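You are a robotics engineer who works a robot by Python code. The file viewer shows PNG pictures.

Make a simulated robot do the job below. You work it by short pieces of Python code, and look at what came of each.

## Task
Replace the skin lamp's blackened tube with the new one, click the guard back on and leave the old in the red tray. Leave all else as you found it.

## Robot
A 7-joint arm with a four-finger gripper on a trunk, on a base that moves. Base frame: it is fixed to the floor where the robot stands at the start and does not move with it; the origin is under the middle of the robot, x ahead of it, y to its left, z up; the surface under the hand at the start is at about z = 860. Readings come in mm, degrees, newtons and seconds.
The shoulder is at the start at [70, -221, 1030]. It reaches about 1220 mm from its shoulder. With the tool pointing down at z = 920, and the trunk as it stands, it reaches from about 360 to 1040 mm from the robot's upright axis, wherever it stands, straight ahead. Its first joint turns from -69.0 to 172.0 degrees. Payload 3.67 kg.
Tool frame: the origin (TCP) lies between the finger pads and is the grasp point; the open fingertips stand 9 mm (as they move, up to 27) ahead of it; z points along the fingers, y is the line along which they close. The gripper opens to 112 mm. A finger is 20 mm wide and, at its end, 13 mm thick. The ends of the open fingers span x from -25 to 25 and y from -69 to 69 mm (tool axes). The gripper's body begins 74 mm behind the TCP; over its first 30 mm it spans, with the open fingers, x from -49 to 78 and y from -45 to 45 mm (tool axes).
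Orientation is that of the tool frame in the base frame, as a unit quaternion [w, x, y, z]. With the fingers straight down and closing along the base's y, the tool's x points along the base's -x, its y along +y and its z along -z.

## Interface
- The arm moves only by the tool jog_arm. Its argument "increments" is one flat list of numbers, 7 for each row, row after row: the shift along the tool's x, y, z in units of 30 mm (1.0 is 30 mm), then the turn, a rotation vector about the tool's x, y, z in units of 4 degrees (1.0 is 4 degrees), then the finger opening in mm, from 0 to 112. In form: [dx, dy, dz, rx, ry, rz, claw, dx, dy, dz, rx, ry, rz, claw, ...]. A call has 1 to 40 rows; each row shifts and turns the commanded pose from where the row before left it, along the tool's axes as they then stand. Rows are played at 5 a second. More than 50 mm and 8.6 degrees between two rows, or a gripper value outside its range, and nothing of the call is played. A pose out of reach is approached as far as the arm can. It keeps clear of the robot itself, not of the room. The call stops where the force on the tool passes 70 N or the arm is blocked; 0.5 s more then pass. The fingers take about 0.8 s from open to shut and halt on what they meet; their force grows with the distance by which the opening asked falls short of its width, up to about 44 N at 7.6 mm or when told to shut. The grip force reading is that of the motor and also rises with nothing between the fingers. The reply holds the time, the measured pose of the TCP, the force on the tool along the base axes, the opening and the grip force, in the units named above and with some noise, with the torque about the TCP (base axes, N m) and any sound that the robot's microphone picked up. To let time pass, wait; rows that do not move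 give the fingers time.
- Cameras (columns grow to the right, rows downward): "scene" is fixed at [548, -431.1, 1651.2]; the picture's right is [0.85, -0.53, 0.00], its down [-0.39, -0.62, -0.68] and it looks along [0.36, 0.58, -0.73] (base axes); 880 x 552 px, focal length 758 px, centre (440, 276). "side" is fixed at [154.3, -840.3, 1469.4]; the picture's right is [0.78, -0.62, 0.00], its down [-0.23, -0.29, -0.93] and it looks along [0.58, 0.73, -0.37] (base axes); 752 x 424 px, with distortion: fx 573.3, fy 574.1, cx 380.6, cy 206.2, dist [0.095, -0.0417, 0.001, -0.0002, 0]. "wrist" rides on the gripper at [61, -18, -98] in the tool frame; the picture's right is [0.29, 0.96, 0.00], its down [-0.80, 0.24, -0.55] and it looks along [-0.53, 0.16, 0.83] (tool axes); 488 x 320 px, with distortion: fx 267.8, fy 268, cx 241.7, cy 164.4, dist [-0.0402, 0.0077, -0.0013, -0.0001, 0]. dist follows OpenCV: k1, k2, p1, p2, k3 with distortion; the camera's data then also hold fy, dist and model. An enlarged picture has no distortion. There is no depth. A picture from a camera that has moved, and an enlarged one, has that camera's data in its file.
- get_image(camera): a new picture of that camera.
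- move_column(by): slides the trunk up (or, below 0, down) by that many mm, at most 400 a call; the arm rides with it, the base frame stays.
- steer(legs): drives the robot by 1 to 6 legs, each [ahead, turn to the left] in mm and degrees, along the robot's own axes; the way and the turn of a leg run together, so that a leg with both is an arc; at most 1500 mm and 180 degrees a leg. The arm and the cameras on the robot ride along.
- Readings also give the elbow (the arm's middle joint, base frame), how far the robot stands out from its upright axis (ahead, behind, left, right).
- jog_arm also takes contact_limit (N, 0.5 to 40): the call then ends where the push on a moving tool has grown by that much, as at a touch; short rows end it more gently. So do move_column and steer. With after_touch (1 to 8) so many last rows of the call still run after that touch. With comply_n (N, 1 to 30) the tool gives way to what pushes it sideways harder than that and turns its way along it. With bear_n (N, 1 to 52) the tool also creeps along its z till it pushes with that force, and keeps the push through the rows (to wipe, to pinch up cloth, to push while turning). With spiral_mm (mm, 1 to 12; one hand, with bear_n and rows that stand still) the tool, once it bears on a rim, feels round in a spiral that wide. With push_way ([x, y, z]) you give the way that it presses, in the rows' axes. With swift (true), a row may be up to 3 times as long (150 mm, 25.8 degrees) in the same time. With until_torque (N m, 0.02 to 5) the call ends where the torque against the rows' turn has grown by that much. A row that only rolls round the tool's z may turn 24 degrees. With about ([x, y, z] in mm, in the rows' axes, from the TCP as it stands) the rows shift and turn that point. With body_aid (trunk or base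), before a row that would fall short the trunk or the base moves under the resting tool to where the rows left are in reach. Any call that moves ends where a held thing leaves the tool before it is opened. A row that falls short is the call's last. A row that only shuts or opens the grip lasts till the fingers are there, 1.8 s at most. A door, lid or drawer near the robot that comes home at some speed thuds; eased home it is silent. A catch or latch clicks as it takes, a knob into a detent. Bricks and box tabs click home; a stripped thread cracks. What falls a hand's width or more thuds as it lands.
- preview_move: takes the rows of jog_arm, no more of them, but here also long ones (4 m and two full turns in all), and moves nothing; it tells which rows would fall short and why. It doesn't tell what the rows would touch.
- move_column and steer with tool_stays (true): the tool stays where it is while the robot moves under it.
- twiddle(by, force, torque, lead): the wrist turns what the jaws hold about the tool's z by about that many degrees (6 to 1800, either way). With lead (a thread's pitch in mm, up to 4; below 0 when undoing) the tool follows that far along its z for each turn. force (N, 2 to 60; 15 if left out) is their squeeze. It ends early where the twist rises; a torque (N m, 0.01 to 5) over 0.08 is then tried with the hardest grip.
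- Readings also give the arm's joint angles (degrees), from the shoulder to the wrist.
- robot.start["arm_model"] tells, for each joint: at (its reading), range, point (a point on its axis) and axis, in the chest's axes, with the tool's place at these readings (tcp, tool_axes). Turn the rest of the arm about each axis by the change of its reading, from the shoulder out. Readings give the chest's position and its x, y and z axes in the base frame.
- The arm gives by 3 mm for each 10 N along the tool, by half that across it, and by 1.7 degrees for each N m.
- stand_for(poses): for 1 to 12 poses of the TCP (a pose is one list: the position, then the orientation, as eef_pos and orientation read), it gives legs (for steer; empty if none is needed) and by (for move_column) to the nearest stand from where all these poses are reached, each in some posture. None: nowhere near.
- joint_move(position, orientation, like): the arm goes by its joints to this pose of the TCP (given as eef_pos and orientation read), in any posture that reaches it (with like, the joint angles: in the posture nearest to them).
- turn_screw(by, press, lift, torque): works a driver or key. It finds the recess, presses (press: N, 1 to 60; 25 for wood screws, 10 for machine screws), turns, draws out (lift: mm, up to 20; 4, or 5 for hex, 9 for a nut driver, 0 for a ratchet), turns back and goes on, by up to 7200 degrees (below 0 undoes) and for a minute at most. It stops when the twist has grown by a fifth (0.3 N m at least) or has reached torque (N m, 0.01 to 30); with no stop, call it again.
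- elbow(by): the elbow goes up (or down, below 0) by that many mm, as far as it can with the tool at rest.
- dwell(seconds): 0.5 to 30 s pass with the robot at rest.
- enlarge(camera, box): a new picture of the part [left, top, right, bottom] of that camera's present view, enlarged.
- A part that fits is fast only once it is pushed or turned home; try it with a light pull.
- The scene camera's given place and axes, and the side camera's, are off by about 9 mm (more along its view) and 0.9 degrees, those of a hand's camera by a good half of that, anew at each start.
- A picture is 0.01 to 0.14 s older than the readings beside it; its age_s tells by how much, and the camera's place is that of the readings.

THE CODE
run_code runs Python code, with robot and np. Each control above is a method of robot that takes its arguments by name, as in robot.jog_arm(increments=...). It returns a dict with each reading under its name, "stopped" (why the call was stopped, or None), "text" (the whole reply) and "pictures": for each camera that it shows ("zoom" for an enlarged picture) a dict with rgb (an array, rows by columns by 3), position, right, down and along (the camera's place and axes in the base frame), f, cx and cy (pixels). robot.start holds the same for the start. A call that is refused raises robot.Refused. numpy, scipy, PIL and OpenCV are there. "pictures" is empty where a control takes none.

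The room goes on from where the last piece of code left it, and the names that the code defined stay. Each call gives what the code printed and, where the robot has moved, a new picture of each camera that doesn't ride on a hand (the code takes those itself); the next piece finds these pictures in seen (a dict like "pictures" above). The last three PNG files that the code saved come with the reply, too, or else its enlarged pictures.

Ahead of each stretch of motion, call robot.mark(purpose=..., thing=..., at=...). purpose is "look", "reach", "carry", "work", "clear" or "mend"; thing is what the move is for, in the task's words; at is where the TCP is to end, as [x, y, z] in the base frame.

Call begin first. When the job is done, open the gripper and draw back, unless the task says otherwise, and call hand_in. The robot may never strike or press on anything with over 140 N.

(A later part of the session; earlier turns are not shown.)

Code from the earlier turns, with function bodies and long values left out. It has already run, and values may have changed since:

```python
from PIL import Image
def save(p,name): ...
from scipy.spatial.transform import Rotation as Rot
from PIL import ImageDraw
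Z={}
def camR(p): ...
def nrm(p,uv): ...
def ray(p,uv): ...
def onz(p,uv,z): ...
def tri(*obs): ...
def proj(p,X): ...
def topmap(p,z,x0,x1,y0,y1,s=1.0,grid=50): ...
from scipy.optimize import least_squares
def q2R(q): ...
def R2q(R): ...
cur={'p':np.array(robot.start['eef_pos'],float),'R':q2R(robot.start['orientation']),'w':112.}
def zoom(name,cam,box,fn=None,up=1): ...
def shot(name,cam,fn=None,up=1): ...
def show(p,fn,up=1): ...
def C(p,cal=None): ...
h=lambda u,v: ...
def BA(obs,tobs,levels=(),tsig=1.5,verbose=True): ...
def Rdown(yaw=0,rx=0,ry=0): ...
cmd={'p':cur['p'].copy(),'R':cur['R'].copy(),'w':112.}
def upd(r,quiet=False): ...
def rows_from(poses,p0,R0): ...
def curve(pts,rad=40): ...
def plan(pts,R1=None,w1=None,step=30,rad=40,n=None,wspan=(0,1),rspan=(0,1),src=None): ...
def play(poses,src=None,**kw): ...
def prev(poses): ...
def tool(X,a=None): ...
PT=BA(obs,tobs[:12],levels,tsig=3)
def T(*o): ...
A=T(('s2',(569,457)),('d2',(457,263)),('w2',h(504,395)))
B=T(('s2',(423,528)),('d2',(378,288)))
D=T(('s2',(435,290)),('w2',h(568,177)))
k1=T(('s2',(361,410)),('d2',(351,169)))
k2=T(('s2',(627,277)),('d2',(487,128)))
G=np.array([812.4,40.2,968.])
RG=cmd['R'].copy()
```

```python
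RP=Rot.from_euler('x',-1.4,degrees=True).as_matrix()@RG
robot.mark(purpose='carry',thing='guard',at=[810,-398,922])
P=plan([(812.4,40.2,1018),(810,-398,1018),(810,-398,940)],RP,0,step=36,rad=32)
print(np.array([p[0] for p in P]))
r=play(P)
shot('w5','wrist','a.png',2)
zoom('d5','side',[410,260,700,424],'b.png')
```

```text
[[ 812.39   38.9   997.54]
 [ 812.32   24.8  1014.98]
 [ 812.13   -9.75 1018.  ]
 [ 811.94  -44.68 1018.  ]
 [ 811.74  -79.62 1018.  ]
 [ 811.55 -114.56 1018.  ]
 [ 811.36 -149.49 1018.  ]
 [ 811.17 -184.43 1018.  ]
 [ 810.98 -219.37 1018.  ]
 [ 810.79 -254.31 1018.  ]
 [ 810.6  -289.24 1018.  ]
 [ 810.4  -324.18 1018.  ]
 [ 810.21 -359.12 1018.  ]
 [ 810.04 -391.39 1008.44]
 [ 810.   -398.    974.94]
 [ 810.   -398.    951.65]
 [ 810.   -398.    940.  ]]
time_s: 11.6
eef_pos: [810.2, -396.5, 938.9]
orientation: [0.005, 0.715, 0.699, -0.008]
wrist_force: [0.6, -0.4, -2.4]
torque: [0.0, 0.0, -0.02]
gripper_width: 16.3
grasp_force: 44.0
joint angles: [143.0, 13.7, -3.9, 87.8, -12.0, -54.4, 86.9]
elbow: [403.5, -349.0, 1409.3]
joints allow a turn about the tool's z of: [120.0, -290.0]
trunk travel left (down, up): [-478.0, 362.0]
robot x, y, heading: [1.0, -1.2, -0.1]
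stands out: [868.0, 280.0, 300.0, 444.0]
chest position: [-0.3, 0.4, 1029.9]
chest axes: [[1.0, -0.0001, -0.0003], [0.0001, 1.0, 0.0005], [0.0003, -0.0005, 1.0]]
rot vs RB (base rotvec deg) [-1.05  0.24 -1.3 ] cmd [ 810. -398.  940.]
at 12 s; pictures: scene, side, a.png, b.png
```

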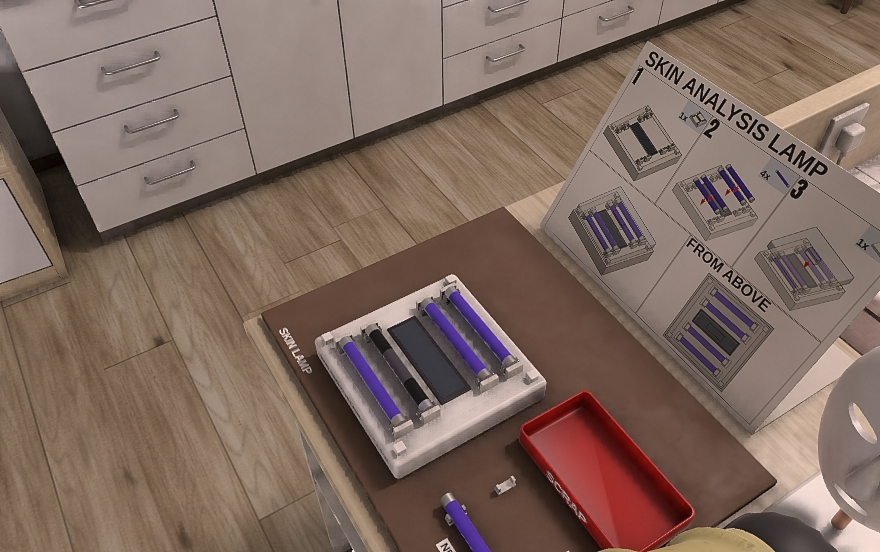

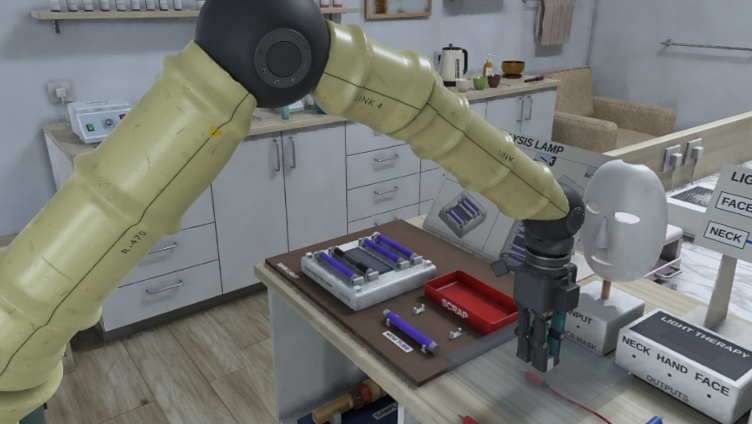

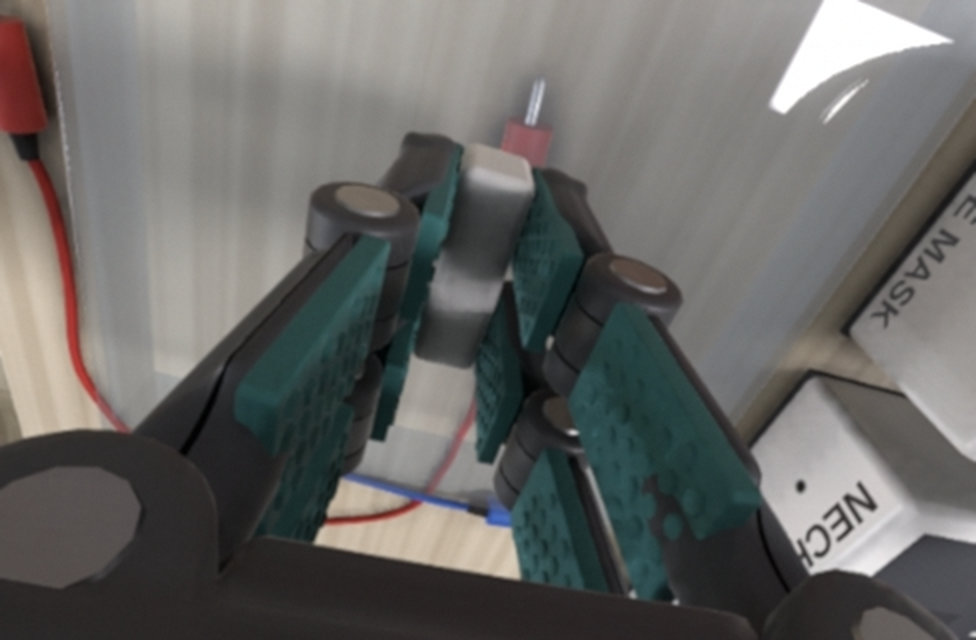

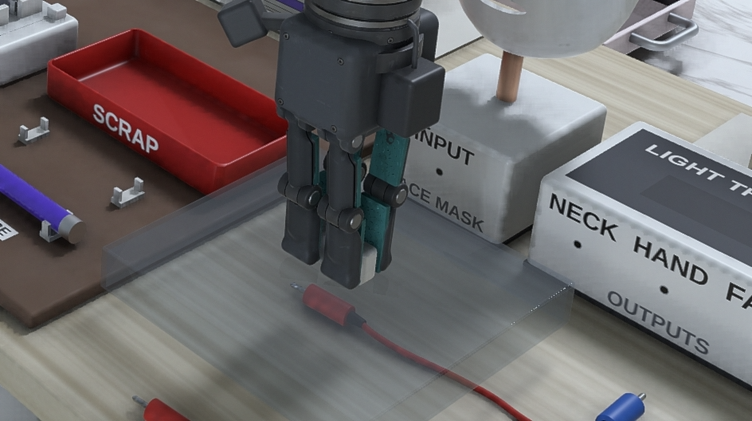

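```python
zs=[936,932,929,927,925.5,924.3,923.3,922.3,921.3,920.3,919.3,918.3,917.3]
r=play([(np.array([810,-398,z]),RP,0) for z in zs],contact_limit=2.5)
shot('w6','wrist','a.png',2)
zoom('d6','side',[410,260,700,424],'b.png')
```

```text
time_s: 14.0
eef_pos: [811.3, -395.5, 922.9]
orientation: [0.005, 0.715, 0.699, -0.008]
wrist_force: [-0.1, 0.3, -1.4]
torque: [0.0, -0.01, -0.01]
gripper_width: 16.3
grasp_force: 43.4
joint angles: [142.1, 14.3, -3.4, 88.2, -12.7, -53.2, 87.4]
elbow: [408.3, -350.9, 1400.2]
joints allow a turn about the tool's z of: [120.0, -290.0]
trunk travel left (down, up): [-478.0, 362.0]
robot x, y, heading: [1.0, -1.2, -0.1]
stands out: [868.0, 280.0, 300.0, 445.0]
chest position: [0.6, 0.2, 1030.2]
chest axes: [[1.0, 0.0, -0.0003], [0.0, 1.0, 0.0006], [0.0003, -0.0006, 1.0]]
stopped in row 9: the force on the tool changed by as much as was asked; the commanded pose now lies on the row's line, as far along as the tool got
rot vs RB (base rotvec deg) [-1.05  0.24 -1.3 ] cmd [ 810.  -398.   917.3]
at 14 s; pictures: scene, side, a.png, b.png
```

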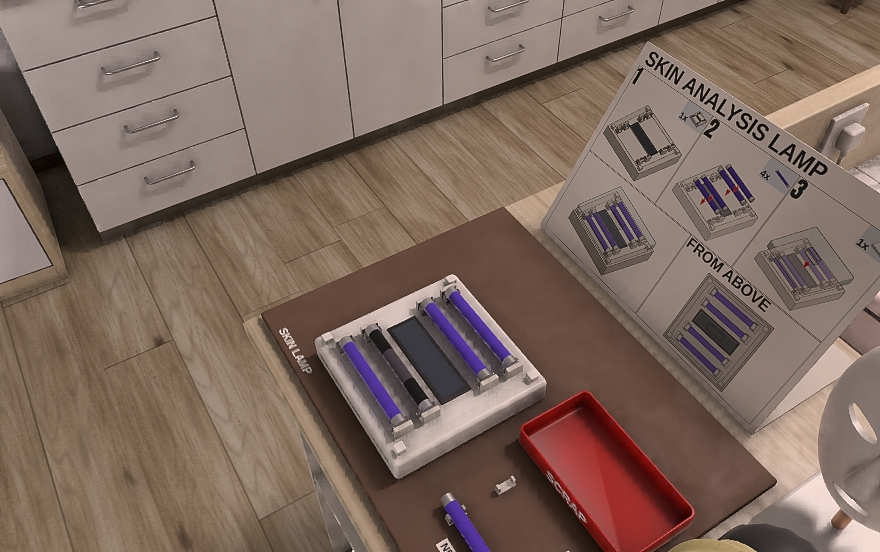

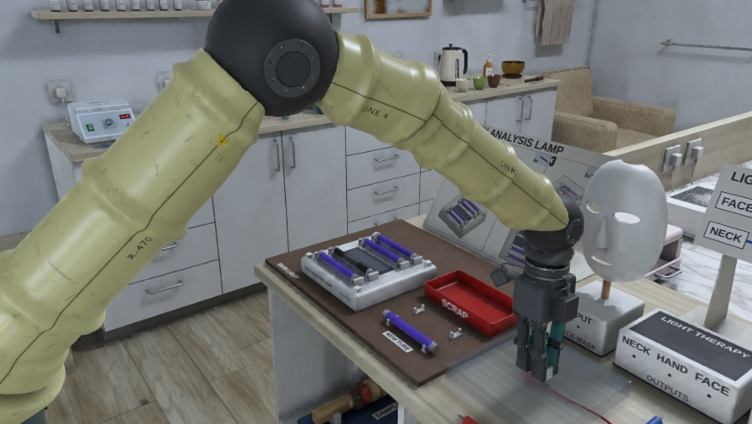

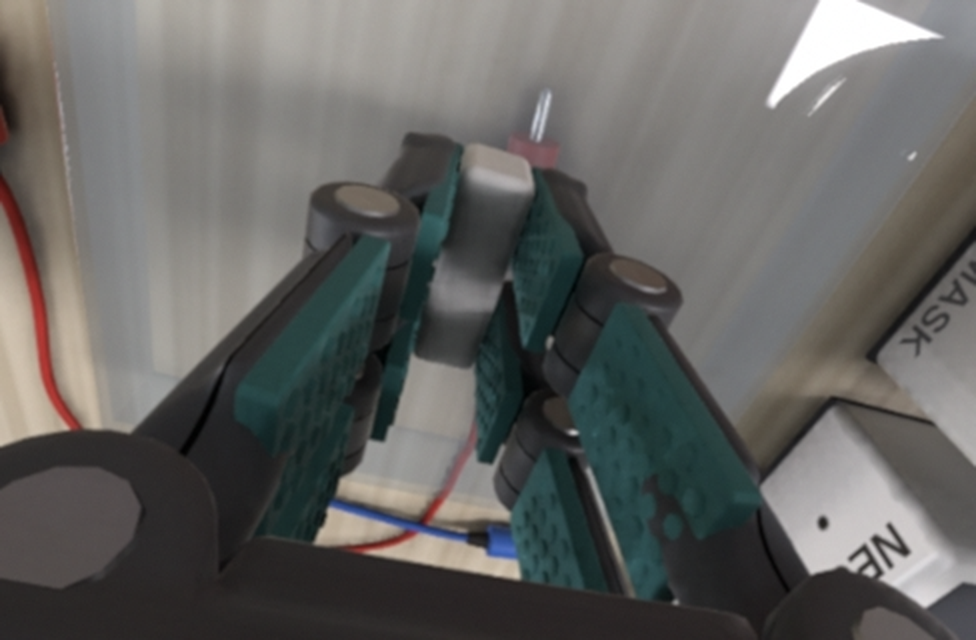

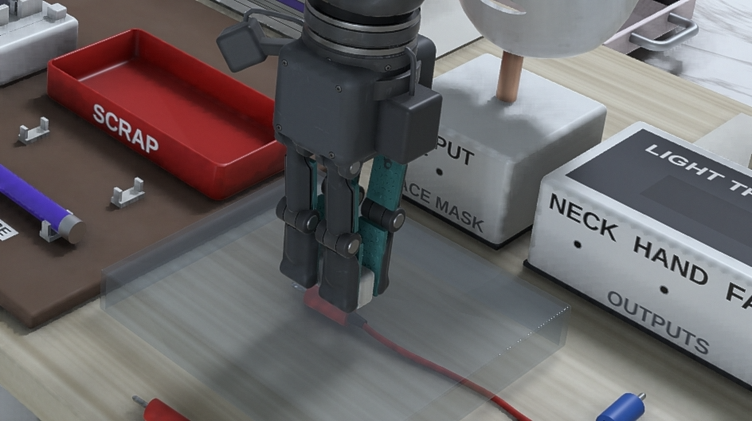

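```python
cmd['p']=np.array([810,-398,922.8]);cmd['R']=RP.copy()
def play(poses,**kw):
    p0=cmd['p'].copy()
    r=robot.jog_arm(increments=rows_from(poses,cmd['p'],cmd['R']),**kw)
    cmd['p'],cmd['R'],cmd['w']=np.array(poses[-1][0],float),poses[-1][1].copy(),poses[-1][2]
    upd(r)
    if r['stopped']: print('STOPPED: set cmd by hand')
    return r
zoom('oA','scene',[305,300,452,392],'a.png')
zoom('oB','scene',[350,365,497,457],'b.png')
zoom('oC','side',[295,230,420,301],'c.png')
```

```text
at 14 s; pictures: a.png, b.png, c.png
```

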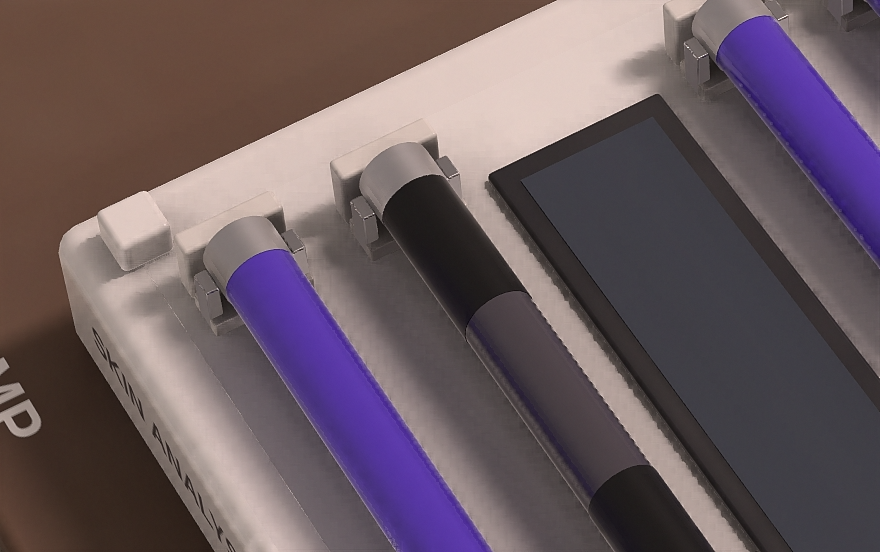

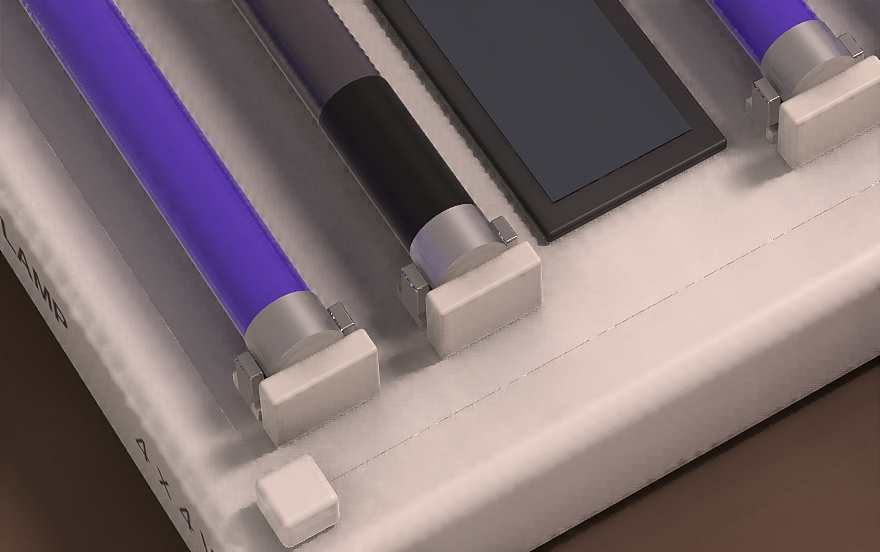

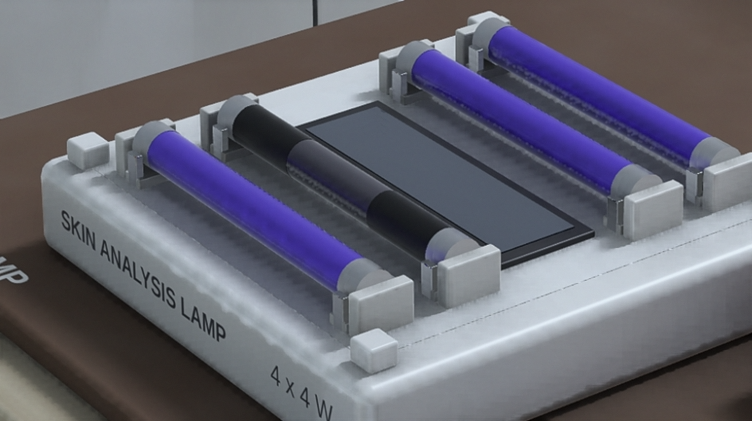

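```python
for n,a,uv in [('c2m_p','oA',(362,207)),('c2p_p','oA',(448,166)),('c2m_m','oB',(413,276)),('c2p_m','oB',(504,229)),('c1m_p','oA',(206,282)),('c1p_p','oA',(294,240)),('c1m_m','oB',(249,364)),('c1p_m','oB',(341,315))]:
    print(n,onz(C(a),uv,918.65))
print('post',onz(C('oB'),(297,486),915.3),onz(C('oA'),(133,215),915.3))
def tube_pts(c,yaw,pitch=0,L=136,r=8,cap=10,n=60):
    R=Rot.from_euler('xz',[pitch,yaw],degrees=True).as_matrix(); t=np.linspace(0,2*np.pi,n)
    return [np.array(c)+np.c_[r*np.cos(t),np.full(n,s),r*np.sin(t)]@R.T for s in (-L/2,-L/2+cap,L/2-cap,L/2)]
def overlay(a,curves,fn,up=1,col=(0,255,0)):
    im=Image.fromarray(Z[a]['rgb']); im=im.resize((im.width*up,im.height*up),Image.LANCZOS); d=ImageDraw.Draw(im)
    for cv in curves:
        for u,v in (proj(C(a),cv)+.5)*up-.5: d.point((round(u),round(v)),fill=col)
    im.save(fn)
# ring observations: (picture, ring index, pixel)
def fit_tube(ob,x0,free=(0,1,2,3),verbose=True):
    x0=np.array(x0,float); free=list(free); cams={a:C(a) for a,_,_ in ob}
    def f(y):
        x=x0.copy();x[free]=y; rings=tube_pts(x[:3],x[3],x[4],x[5],x[6],x[7],n=181); r=[]
        for a,i,pts in ob:
            uv=proj(cams[a],rings[i])
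            for p in pts:
                d=uv[:-1]-p; k=np.argmin((d**2).sum(1)); t=uv[k+1]-uv[k]; t/=np.linalg.norm(t); r.append(d[k,0]*t[1]-d[k,1]*t[0])
        return np.array(r)
    s=least_squares(f,x0[free],diff_step=None,x_scale=1,loss='soft_l1'); x=x0.copy();x[free]=s.x
    if verbose: print(x,'res',f(s.x).round(1))
    return x
ob_old=[('oA',3,[(360,185),(371,159),(404,141)]),('oA',2,[(383,215),(398,189),(430,174)]),('oB',1,[(411,250),(428,221),(464,204)]),('oB',0,[(455,260),(490,242)]),
('w1c',1,[h(70,218),h(115,235),h(160,231)]),('w1c',0,[h(60,282),h(110,298),h(150,290)]),('oC',1,[(426,250),(433,234),(447,227)]),('oC',2,[(233,127),(240,111),(253,104)])]
xo=fit_tube(ob_old,[770.6,40.4,918.6,-1.1,0,136,8,10],free=(0,1,2,3,5,6,7))
for a,fn in zip(['oA','oB','oC'],['a.png','b.png','c.png']): overlay(a,tube_pts(xo[:3],*xo[3:]),fn)
```

```text
c2m_p [761.25 104.69 918.65]
c2p_p [781.35 104.39 918.65]
c2m_m [759.28 -24.24 918.65]
c2p_m [779.26 -24.8  918.65]
c1m_p [725.48 105.08 918.65]
c1p_p [745.51 104.79 918.65]
c1m_m [723.7  -23.88 918.65]
c1p_m [743.49 -24.15 918.65]
post [719.08 -48.96 915.3 ] [721.68 131.02 915.3 ]
[770.18  40.19 919.11  -0.8    0.   139.32   7.51  10.16] res [-0.1 -0.3  0.2 -0.1 -0.6 -0.1 -0.4 -0.7 -1.  -0.1 -0.   0.6  0.8 -0.1 -0.2  0.3 -0.3  0.7  2.   1.   1.   1.4  1. ]
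at 14 s; pictures: a.png, b.png, c.png
```

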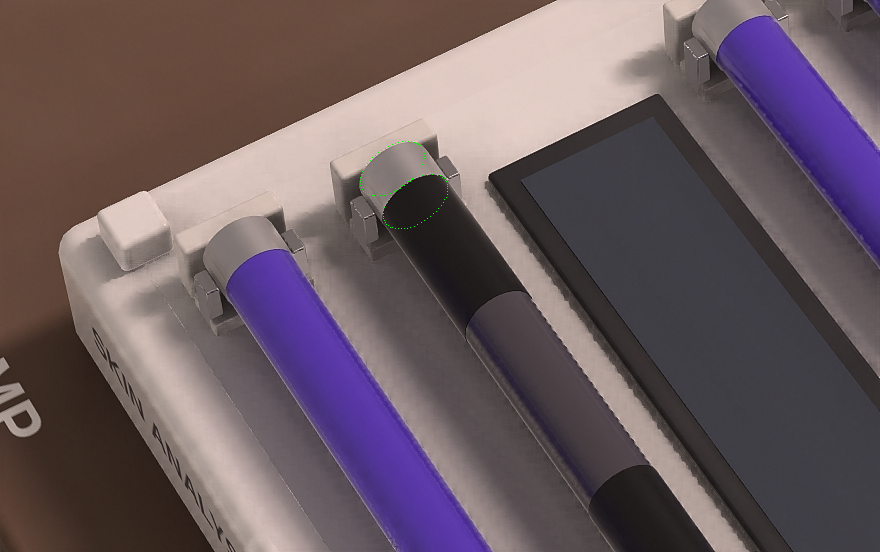

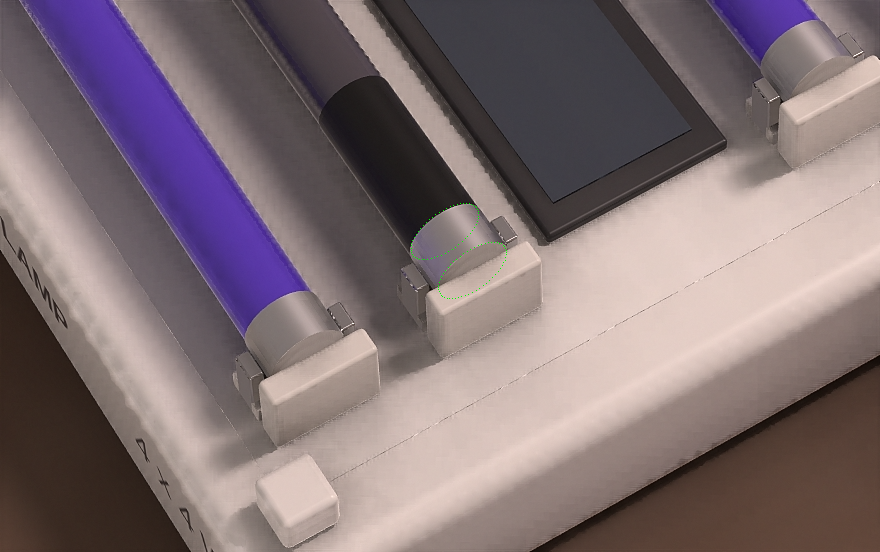

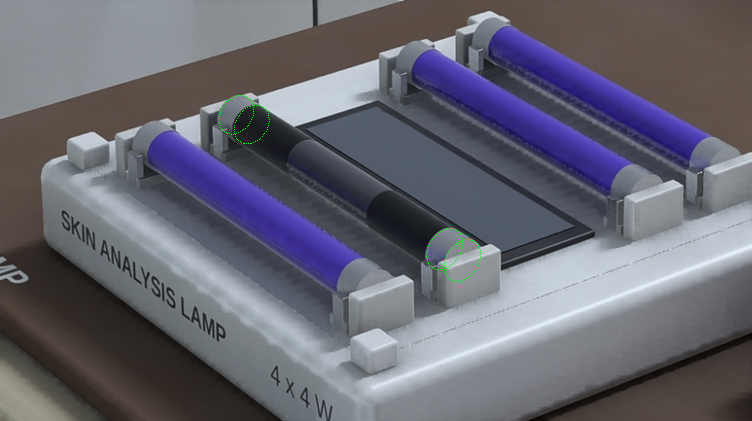

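```python
ob_new=[('sE',3,[(111,270),(127,243),(165,225)]),('sE',2,[(137,311),(153,285),(190,266)]),
('w1b',2,[h(225,131),h(255,137),h(290,129)]),('w1b',1,[h(165,572),h(195,580),h(228,570)]),('w1b',0,[h(163,601),h(193,611),h(225,600)]),('w1b',3,[h(255,90),h(295,85),h(311,60),h(290,35)]),
('dB',0,[(390,348),(402,323),(417,317),(402,362)]),('dB',1,[(369,332),(380,309),(396,302)]),('dB',2,[(141,165),(151,146),(165,141)]),('dB',3,[(124,152),(133,134),(147,128)])]
xn=fit_tube(ob_new,[736.6,-183.3,886,-1.0,0,139.3,7.5,10.1],free=(0,1,2,3))
xn2=fit_tube(ob_new,[736.6,-183.3,886,-1.0,0,139.3,7.5,10.1],free=(0,1,2,3,5))
def seg(a,b,n=60): return np.linspace(a,b,n)
def box_edges(c,yaw,hx,hy,z0,z1,rx=0,ry=0,n=70):
    R=Rot.from_euler('zxy',[yaw,rx,ry],degrees=True).as_matrix(); cs=[(-hx,-hy),(hx,-hy),(hx,hy),(-hx,hy)]; o=[]
    for i in range(4):
        a,b=cs[i],cs[(i+1)%4]
        for z in (z0,z1): o.append(np.array(c)+seg((*a,z),(*b,z),n)@R.T)
        o.append(np.array(c)+seg((*a,z0),(*a,z1),10)@R.T)
    return o
overlay('dB',tube_pts(xn[:3],*xn[3:]),'a.png')
def crops(items,fn,half=30,up=6):
    ims=[]
    for a,X in items:
        u,v=proj(C(a),X)[0]; u,v=int(round(u)),int(round(v))
        im=Image.fromarray(Z[a]['rgb']).crop((u-half,v-half,u+half,v+half)); arr=np.asarray(im).astype(float)
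        arr=np.clip((arr-arr.mean())*2.5+128,0,255).astype(np.uint8); im=Image.fromarray(arr).resize((2*half*up,)*2,Image.BICUBIC)
        d=ImageDraw.Draw(im); pu,pv=(proj(C(a),X)[0]-[u-half,v-half]+.5)*up; d.ellipse([pu-2,pv-2,pu+2,pv+2],fill=(0,255,0)); d.text((3,3),f'{a} o=({u-half},{v-half})',fill=(255,255,0)); ims.append(im)
    nc=min(4,len(ims)); W=2*half*up; out=Image.new('RGB',(W*nc,W*((len(ims)-1)//nc+1)))
    for i,im in enumerate(ims): out.paste(im,(W*(i%nc),W*(i//nc)))
    out.save(fn)
Rl=Rot.from_euler('z',-0.9,degrees=True).as_matrix(); LC=np.array([810.3,39.6,0])
gc=[LC+Rl@np.array([sx*99,sy*99,935.7]) for sx,sy in [(-1,1),(1,1),(1,-1),(-1,-1)]]
crops([('sL',X) for X in gc]+[('s4',X+[0,0,18]) for X in gc],'b.png',half=25,up=6)
```

```text
[ 736.41 -183.12  883.25   -0.95    0.    139.3     7.5    10.1 ] res [-1.1  0.5 -0.2 -0.1  0.7 -0.2 -0.1  0.5  0.1 -2.4 -0.7 -1.  -1.3 -1.  -1.2  0.9 -0.2 -1.3 -2.3 -0.2 -1.2 -1.2  3.9 -0.3 -1.3 -1.1  1.8  1.7 -0.1
  1.4  1.7  0.6]
[ 736.23 -183.42  883.24   -1.16    0.    140.24    7.5    10.1 ] res [-1.  -0.3 -1.  -0.2 -0.1 -0.9 -0.5  0.2 -0.1 -0.9  0.3 -0.9  0.2 -0.1 -1.3  0.6 -0.2 -0.9 -1.9  0.3  0.4  0.3  2.2  0.3  0.3  0.4  1.5  1.4 -0.3
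  1.2  1.4  0.4]
at 14 s; pictures: a.png, b.png
```

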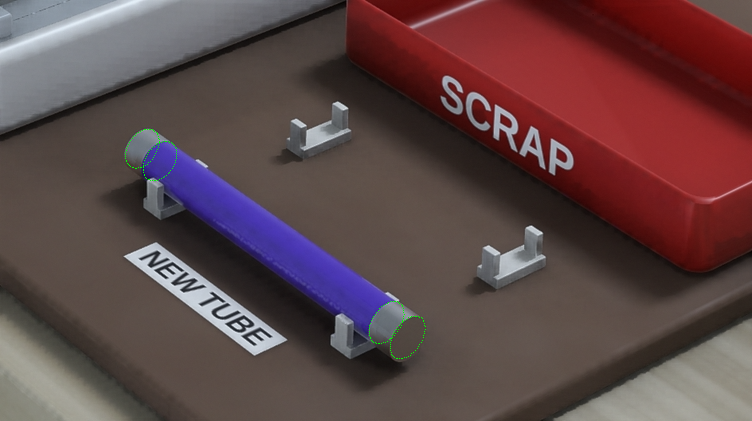

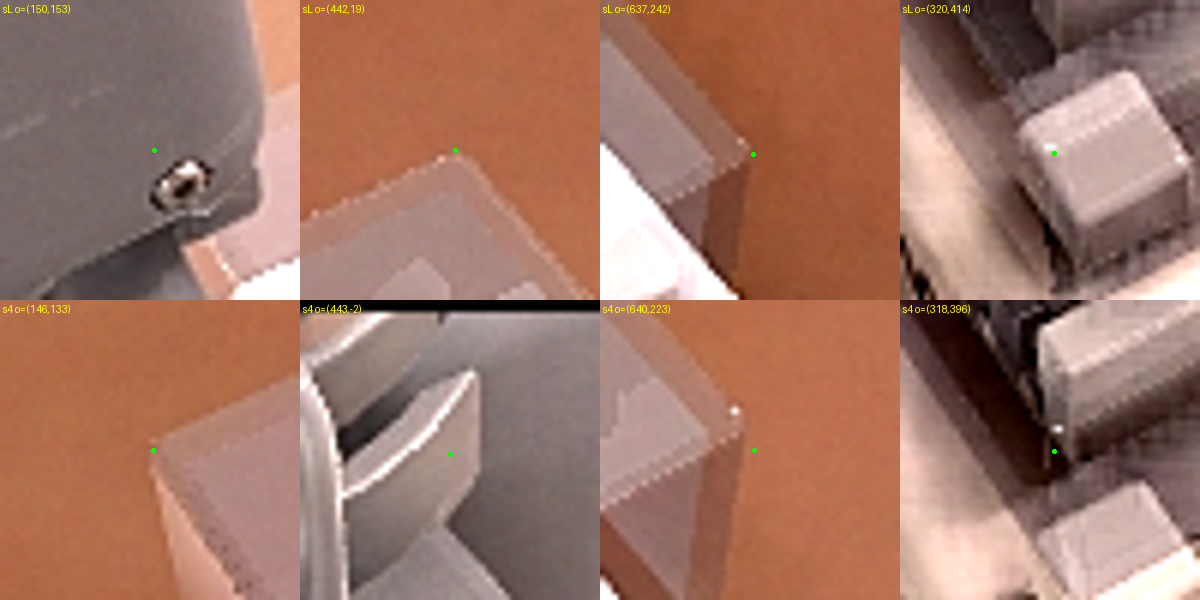

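```python
PARK=cmd['p'].copy()
zoom('w6a','wrist',[160,60,340,200])
robot.mark(purpose='clear',thing='guard',at=[810,-398,950])
r=play([(PARK,RP,32)])
shot('w7','wrist'); zoom('w7a','wrist',[160,60,340,200]); zoom('d7','side',[410,260,700,424])
RT=Rdown(-1.7)
OT=np.array([771.9,40.7,940.5])
robot.mark(purpose='reach',thing='blackened tube',at=list(OT))
P=plan([(810,-397,990),(OT[0],OT[1],995),(OT[0],OT[1],958)],RT,23,step=38,rad=32,wspan=(0.2,0.8),rspan=(0.1,0.8))
P+=[(np.array([OT[0],OT[1],z]),RT,23) for z in (950,944,940.5)]
r=play(P)
shot('w8','wrist','a.png',2)
zoom('s8','scene',[320,320,467,412],'b.png')
zoom('d8','side',[295,225,420,296],'c.png')
```

```text
time_s: 14.5
eef_pos: [811.4, -395.2, 923.2]
orientation: [0.004, 0.715, 0.699, -0.008]
wrist_force: [-0.4, -0.2, 0.0]
mean force: [-0.36, -0.27, -0.33]
torque: [0.0, 0.01, 0.02]
gripper_width: 31.5
grasp_force: 0.0
joint angles: [142.0, 14.3, -3.4, 88.1, -12.7, -53.3, 87.4]
elbow: [408.4, -354.4, 1402.0]
joints allow a turn about the tool's z of: [120.0, -290.0]
trunk travel left (down, up): [-478.0, 362.0]
robot x, y, heading: [1.0, -1.2, -0.1]
stands out: [868.0, 280.0, 300.0, 445.0]
chest position: [0.5, 0.3, 1030.3]
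chest axes: [[1.0, 0.0, -0.0002], [0.0, 1.0, 0.0005], [0.0002, -0.0005, 1.0]]
rot vs RB (base rotvec deg) [-0.97  0.32 -1.3 ] cmd [ 810.  -398.   922.8]
time_s: 18.8
eef_pos: [772.8, 41.9, 942.8]
orientation: [-0.002, 0.715, 0.699, 0.0]
wrist_force: [-0.1, -0.2, -0.5]
torque: [0.0, 0.02, 0.03]
gripper_width: 24.7
grasp_force: 0.1
joint angles: [144.8, -13.5, 15.2, 89.4, 2.6, -53.4, 110.0]
elbow: [387.7, -89.8, 1422.8]
joints allow a turn about the tool's z of: [0.0, -330.0]
trunk travel left (down, up): [-478.0, 362.0]
robot x, y, heading: [1.0, -1.2, -0.1]
stands out: [838.0, 280.0, 300.0, 303.0]
chest position: [0.4, 0.6, 1030.6]
chest axes: [[1.0, 0.0001, -0.0001], [-0.0001, 1.0, 0.0002], [0.0001, -0.0002, 1.0]]
rot vs RB (base rotvec deg) [ 0.16  0.16 -1.3 ] cmd [771.9  40.7 940.5]
at 19 s; pictures: scene, side, a.png, b.png, c.png
```

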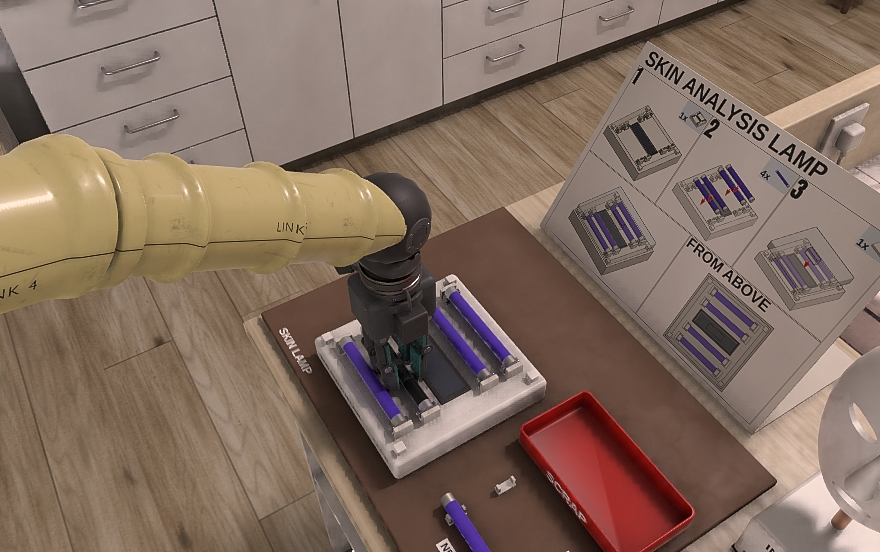

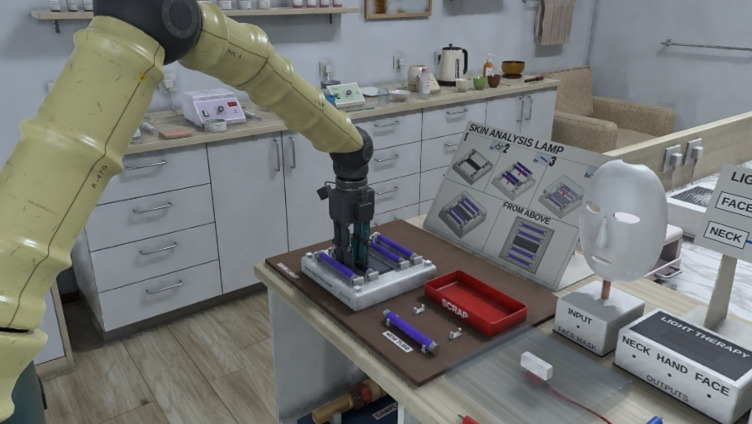

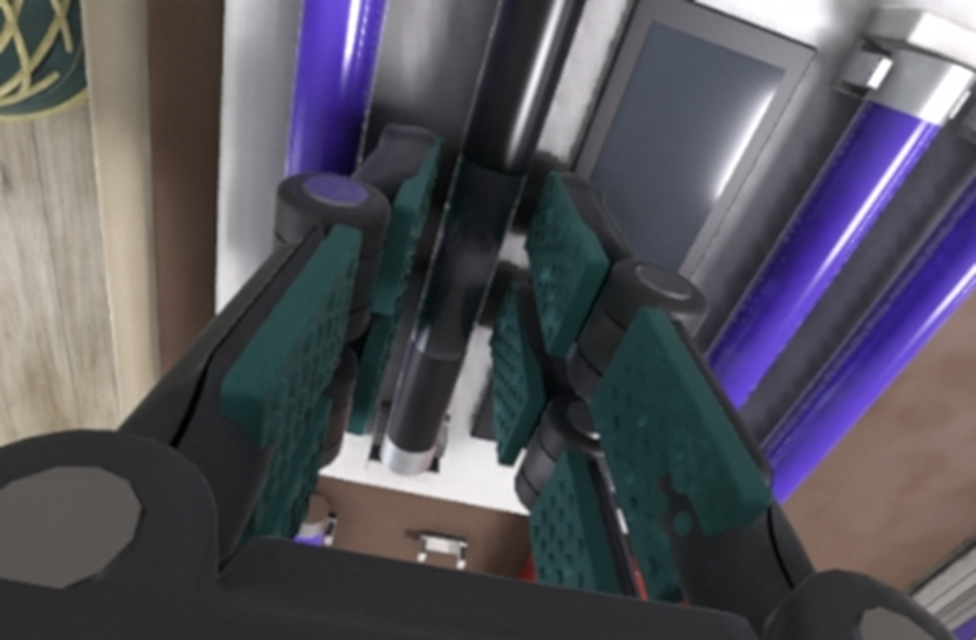

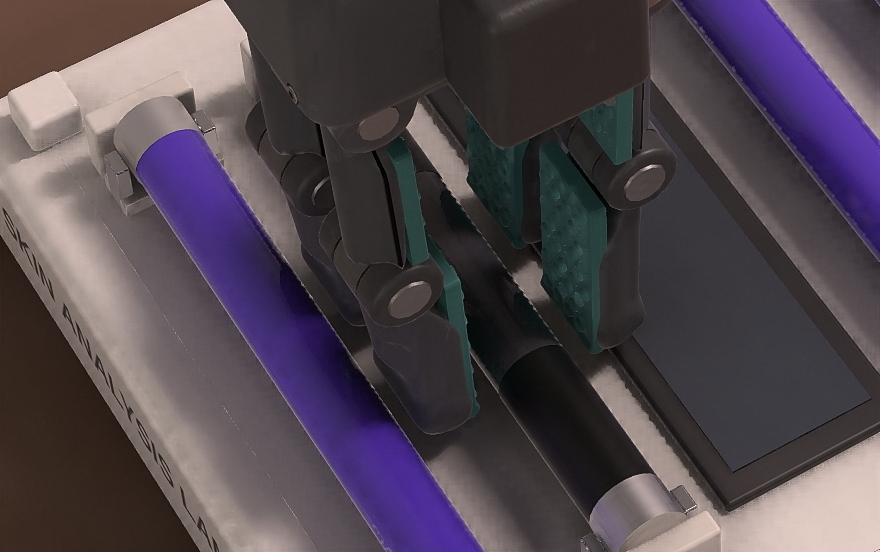

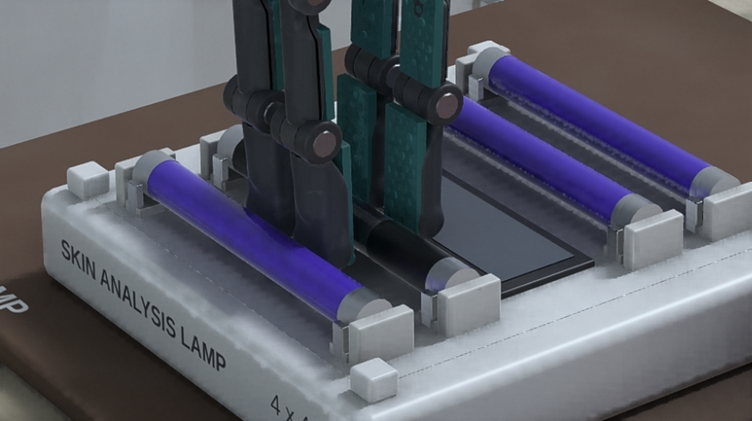

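```python
k1=T(('s8',(409,300)),('d8',(325,145)));k2=T(('s8',(645,183)),('d8',(450,106)));print('knuckle mid',(k1+k2)/2)
B=T(('s8',(478,410)),('d8',(355,262)))
D=T(('s8',(467,180)),('w8',h(551,171)))
E=T(('s8',(517,249)),('w8',h(524,245)))
print(PT['win_pm'], T(('oB',(443,359)),('oC',(445,308))), T(('oB',(542,300)),('oC',(500,290))))
```

```text
[744.96  14.78 963.07] tool [-27.69 -27.27 -20.27] [0.1, 0.1]
[796.06  13.33 963.33] tool [-27.98  23.84 -20.67] [0.5, 0.5]
knuckle mid [770.51  14.05 963.2 ]
[758.06  16.81 913.65] tool [-25.5  -14.08  29.12] [0.0, 0.0]
[784.93  66.46 912.78] tool [24.74 11.65 30.06] [0.1, 0.1]
[784.8   46.68 912.  ] tool [ 4.96 11.98 30.78] [0.1, 0.1]
[757.33 -36.56 907.96] tool [-78.88 -13.59  34.66] [0.6, 0.6]
[780.86 -35.35 906.34] tool [-77.15   9.91  36.22] [0.1, 0.1]
[829.74 -26.24 909.21] [757.33 -36.56 907.96] [780.86 -35.35 906.34]
at 19 s; pictures: none, as the robot has not moved
```

```python
OT=np.array([770.8,39.6,939.2])
r=play([(OT,RT,19),(OT,RT,10),(OT,RT,10),(OT,RT,10)])
OT_meas=cur['p'].copy()
shot('w9','wrist'); zoom('w9a','wrist',[170,160,260,250]); zoom('s9','scene',[320,320,467,412]); zoom('d9','side',[295,225,420,296])
if 11<cur['w']<17:
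    robot.mark(purpose='work',thing='blackened tube',at=list(OT+[0,0,20]))
    r=play([(OT+[0,0,dz],RT,10) for dz in (1.5,3.5,6,9,12.5,16.5,20)])
shot('w10','wrist','a.png',2); zoom('w10a','wrist',[170,160,260,250])
zoom('s10','scene',[335,345,482,437],'b.png')
zoom('d10','side',[295,225,420,296],'c.png')
```

```text
time_s: 20.6
eef_pos: [771.9, 41.0, 939.0]
orientation: [-0.003, 0.717, 0.698, 0.0]
wrist_force: [-0.9, 0.7, -0.2]
mean force: [-0.05, 0.11, -0.01]
torque: [-0.02, 0.05, 0.09]
gripper_width: 16.0
grasp_force: 26.3
joint angles: [144.8, -13.5, 15.1, 89.7, 2.7, -53.1, 110.0]
elbow: [388.3, -92.2, 1422.2]
joints allow a turn about the tool's z of: [0.0, -330.0]
trunk travel left (down, up): [-478.0, 362.0]
robot x, y, heading: [1.0, -1.2, -0.1]
stands out: [837.0, 280.0, 300.0, 302.0]
chest position: [0.6, 0.7, 1030.5]
chest axes: [[1.0, 0.0, -0.0003], [0.0, 1.0, 0.0001], [0.0003, -0.0001, 1.0]]
rot vs RB (base rotvec deg) [ 0.24  0.24 -1.54] cmd [770.8  39.6 939.2]
time_s: 22.9
eef_pos: [772.1, 42.3, 961.5]
orientation: [-0.002, 0.717, 0.698, 0.001]
wrist_force: [0.4, 0.4, 0.7]
torque: [0.02, -0.02, -0.02]
gripper_width: 16.0
grasp_force: 26.1
joint angles: [146.2, -13.4, 15.3, 89.1, 3.0, -55.0, 110.0]
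elbow: [378.2, -92.0, 1427.4]
joints allow a turn about the tool's z of: [0.0, -330.0]
trunk travel left (down, up): [-478.0, 362.0]
robot x, y, heading: [1.0, -1.2, -0.1]
stands out: [836.0, 280.0, 300.0, 302.0]
chest position: [0.5, 0.7, 1030.5]
chest axes: [[1.0, 0.0, -0.0002], [0.0, 1.0, 0.0001], [0.0002, -0.0001, 1.0]]
heard: pop
rot vs RB (base rotvec deg) [ 0.24  0.08 -1.54] cmd [770.8  39.6 959.2]
at 23 s; pictures: scene, side, a.png, b.png, c.png
```

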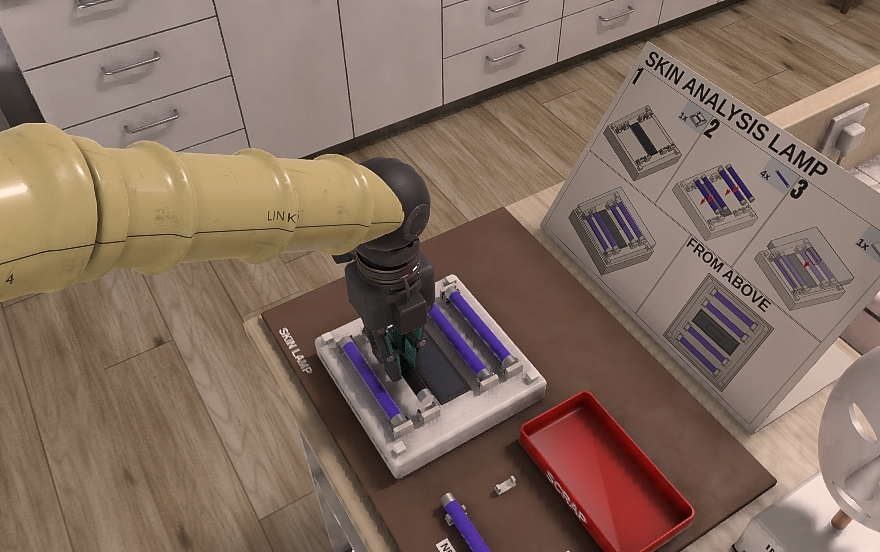

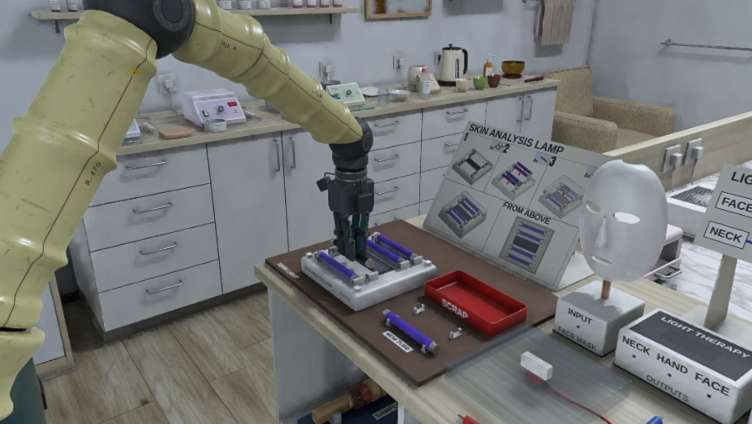

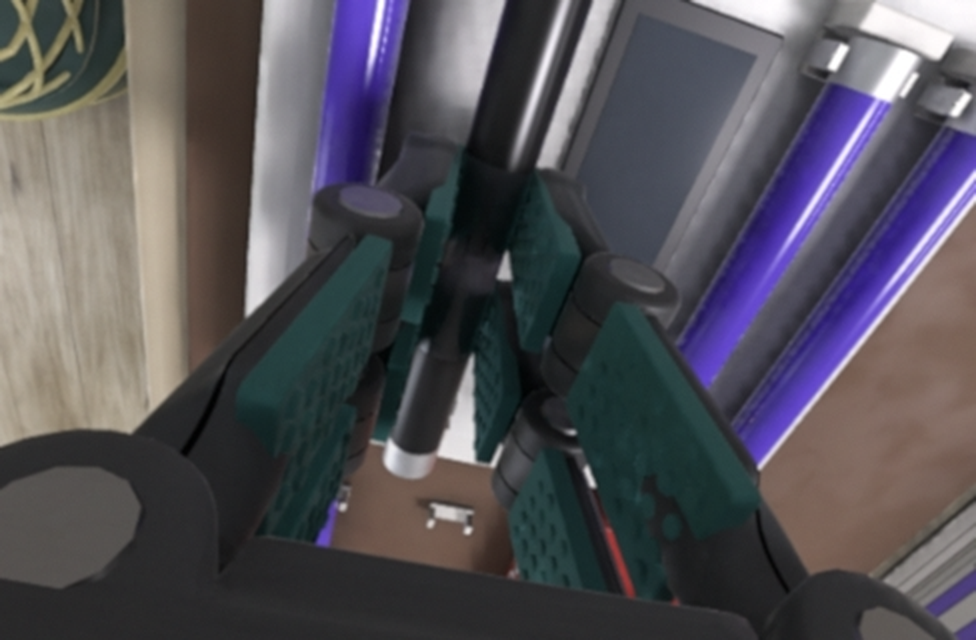

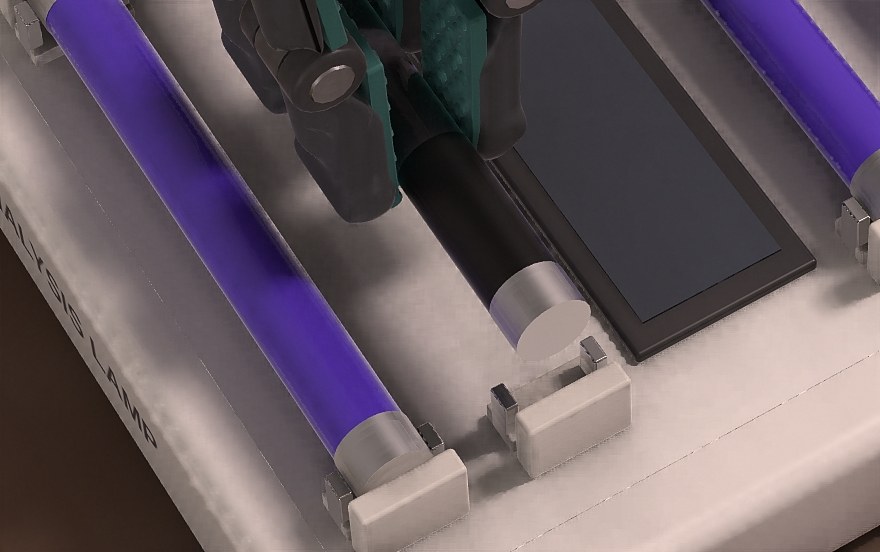

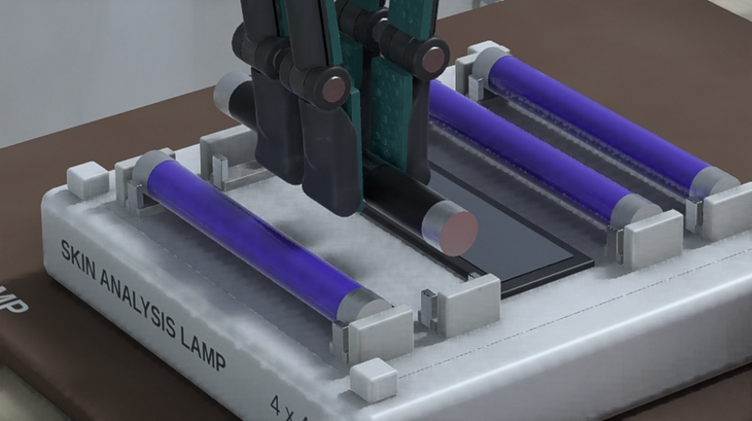

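```python
ob=[('s10',0,[(517,345),(535,314),(572,299),(591,314),(572,346),(537,361)]),('s10',1,[(490,309),(508,277),(545,261)]),('d10',0,[(441,238),(450,217),(464,210),(477,226),(455,254)]),('d10',1,[(422,227),(431,207),(445,200)]),('d10',3,[(213,94),(221,77),(235,71)]),('d10',2,[(229,105),(237,87),(249,81)])]
xl=fit_tube(ob,[770.2,40.2,939,-0.85,0,139.5,7.6,10.1],free=(0,1,2,3,4))
TR=np.array([898,-186,903.])
robot.mark(purpose='carry',thing='blackened tube',at=list(TR))
P=plan([(OT[0],OT[1],980),(TR[0],TR[1],980),(TR[0],TR[1],912)],RT,10,step=34,rad=32)
r=play(P)
r=play([(np.array([TR[0],TR[1],z]),RT,10) for z in (909,906.5,905,903.8,902.8,901.8,900.8,899.8,898.8)],contact_limit=2.5)
shot('w11','wrist','a.png',2)
zoom('s11','scene',[500,380,790,552],'b.png')
zoom('d11','side',[410,255,545,335],'c.png')
```

```text
[768.76  40.21 940.92  -0.81  -0.22 139.5    7.6   10.1 ] res [ 1.1  3.3  0.9  2.9  5.2  3.   0.2  1.  -0.  -0.9 -0.2  0.6  0.1  0.8  0.3 -0.1 -0.3  0.5  0.7  0.4 -0.5 -0.3 -0.2]
time_s: 25.8
eef_pos: [899.9, -185.6, 911.4]
orientation: [-0.002, 0.717, 0.698, 0.001]
wrist_force: [-0.3, 0.1, -0.4]
torque: [-0.01, 0.01, -0.01]
gripper_width: 16.0
grasp_force: 26.4
joint angles: [132.9, 0.8, 5.3, 75.4, -5.0, -57.9, 97.3]
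elbow: [475.0, -227.1, 1355.4]
joints allow a turn about the tool's z of: [90.0, -300.0]
trunk travel left (down, up): [-478.0, 362.0]
robot x, y, heading: [1.0, -1.2, -0.1]
stands out: [956.0, 280.0, 300.0, 300.0]
chest position: [0.8, -0.3, 1030.5]
chest axes: [[1.0, -0.0001, -0.0003], [0.0001, 1.0, 0.0003], [0.0003, -0.0003, 1.0]]
rot vs RB (base rotvec deg) [ 0.24  0.08 -1.54] cmd [ 898. -186.  912.]
time_s: 27.7
eef_pos: [899.2, -185.1, 902.9]
orientation: [-0.002, 0.717, 0.698, 0.001]
wrist_force: [1.1, 1.5, 0.9]
torque: [0.02, -0.02, -0.01]
gripper_width: 16.0
grasp_force: 26.0
joint angles: [132.5, 0.7, 5.2, 75.6, -4.9, -57.2, 97.3]
elbow: [476.8, -221.7, 1355.5]
joints allow a turn about the tool's z of: [90.0, -300.0]
trunk travel left (down, up): [-478.0, 362.0]
robot x, y, heading: [1.0, -1.2, -0.1]
stands out: [955.0, 280.0, 300.0, 300.0]
chest position: [0.6, -0.2, 1030.5]
chest axes: [[1.0, 0.0, -0.0001], [0.0, 1.0, 0.0002], [0.0001, -0.0002, 1.0]]
stopped in row 7: the force on the tool changed by as much as was asked; the commanded pose now lies on the row's line, as far along as the tool got
rot vs RB (base rotvec deg) [ 0.24  0.08 -1.54] cmd [ 898.  -186.   898.8]
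STOPPED: set cmd by hand
at 28 s; pictures: scene, side, a.png, b.png, c.png
```

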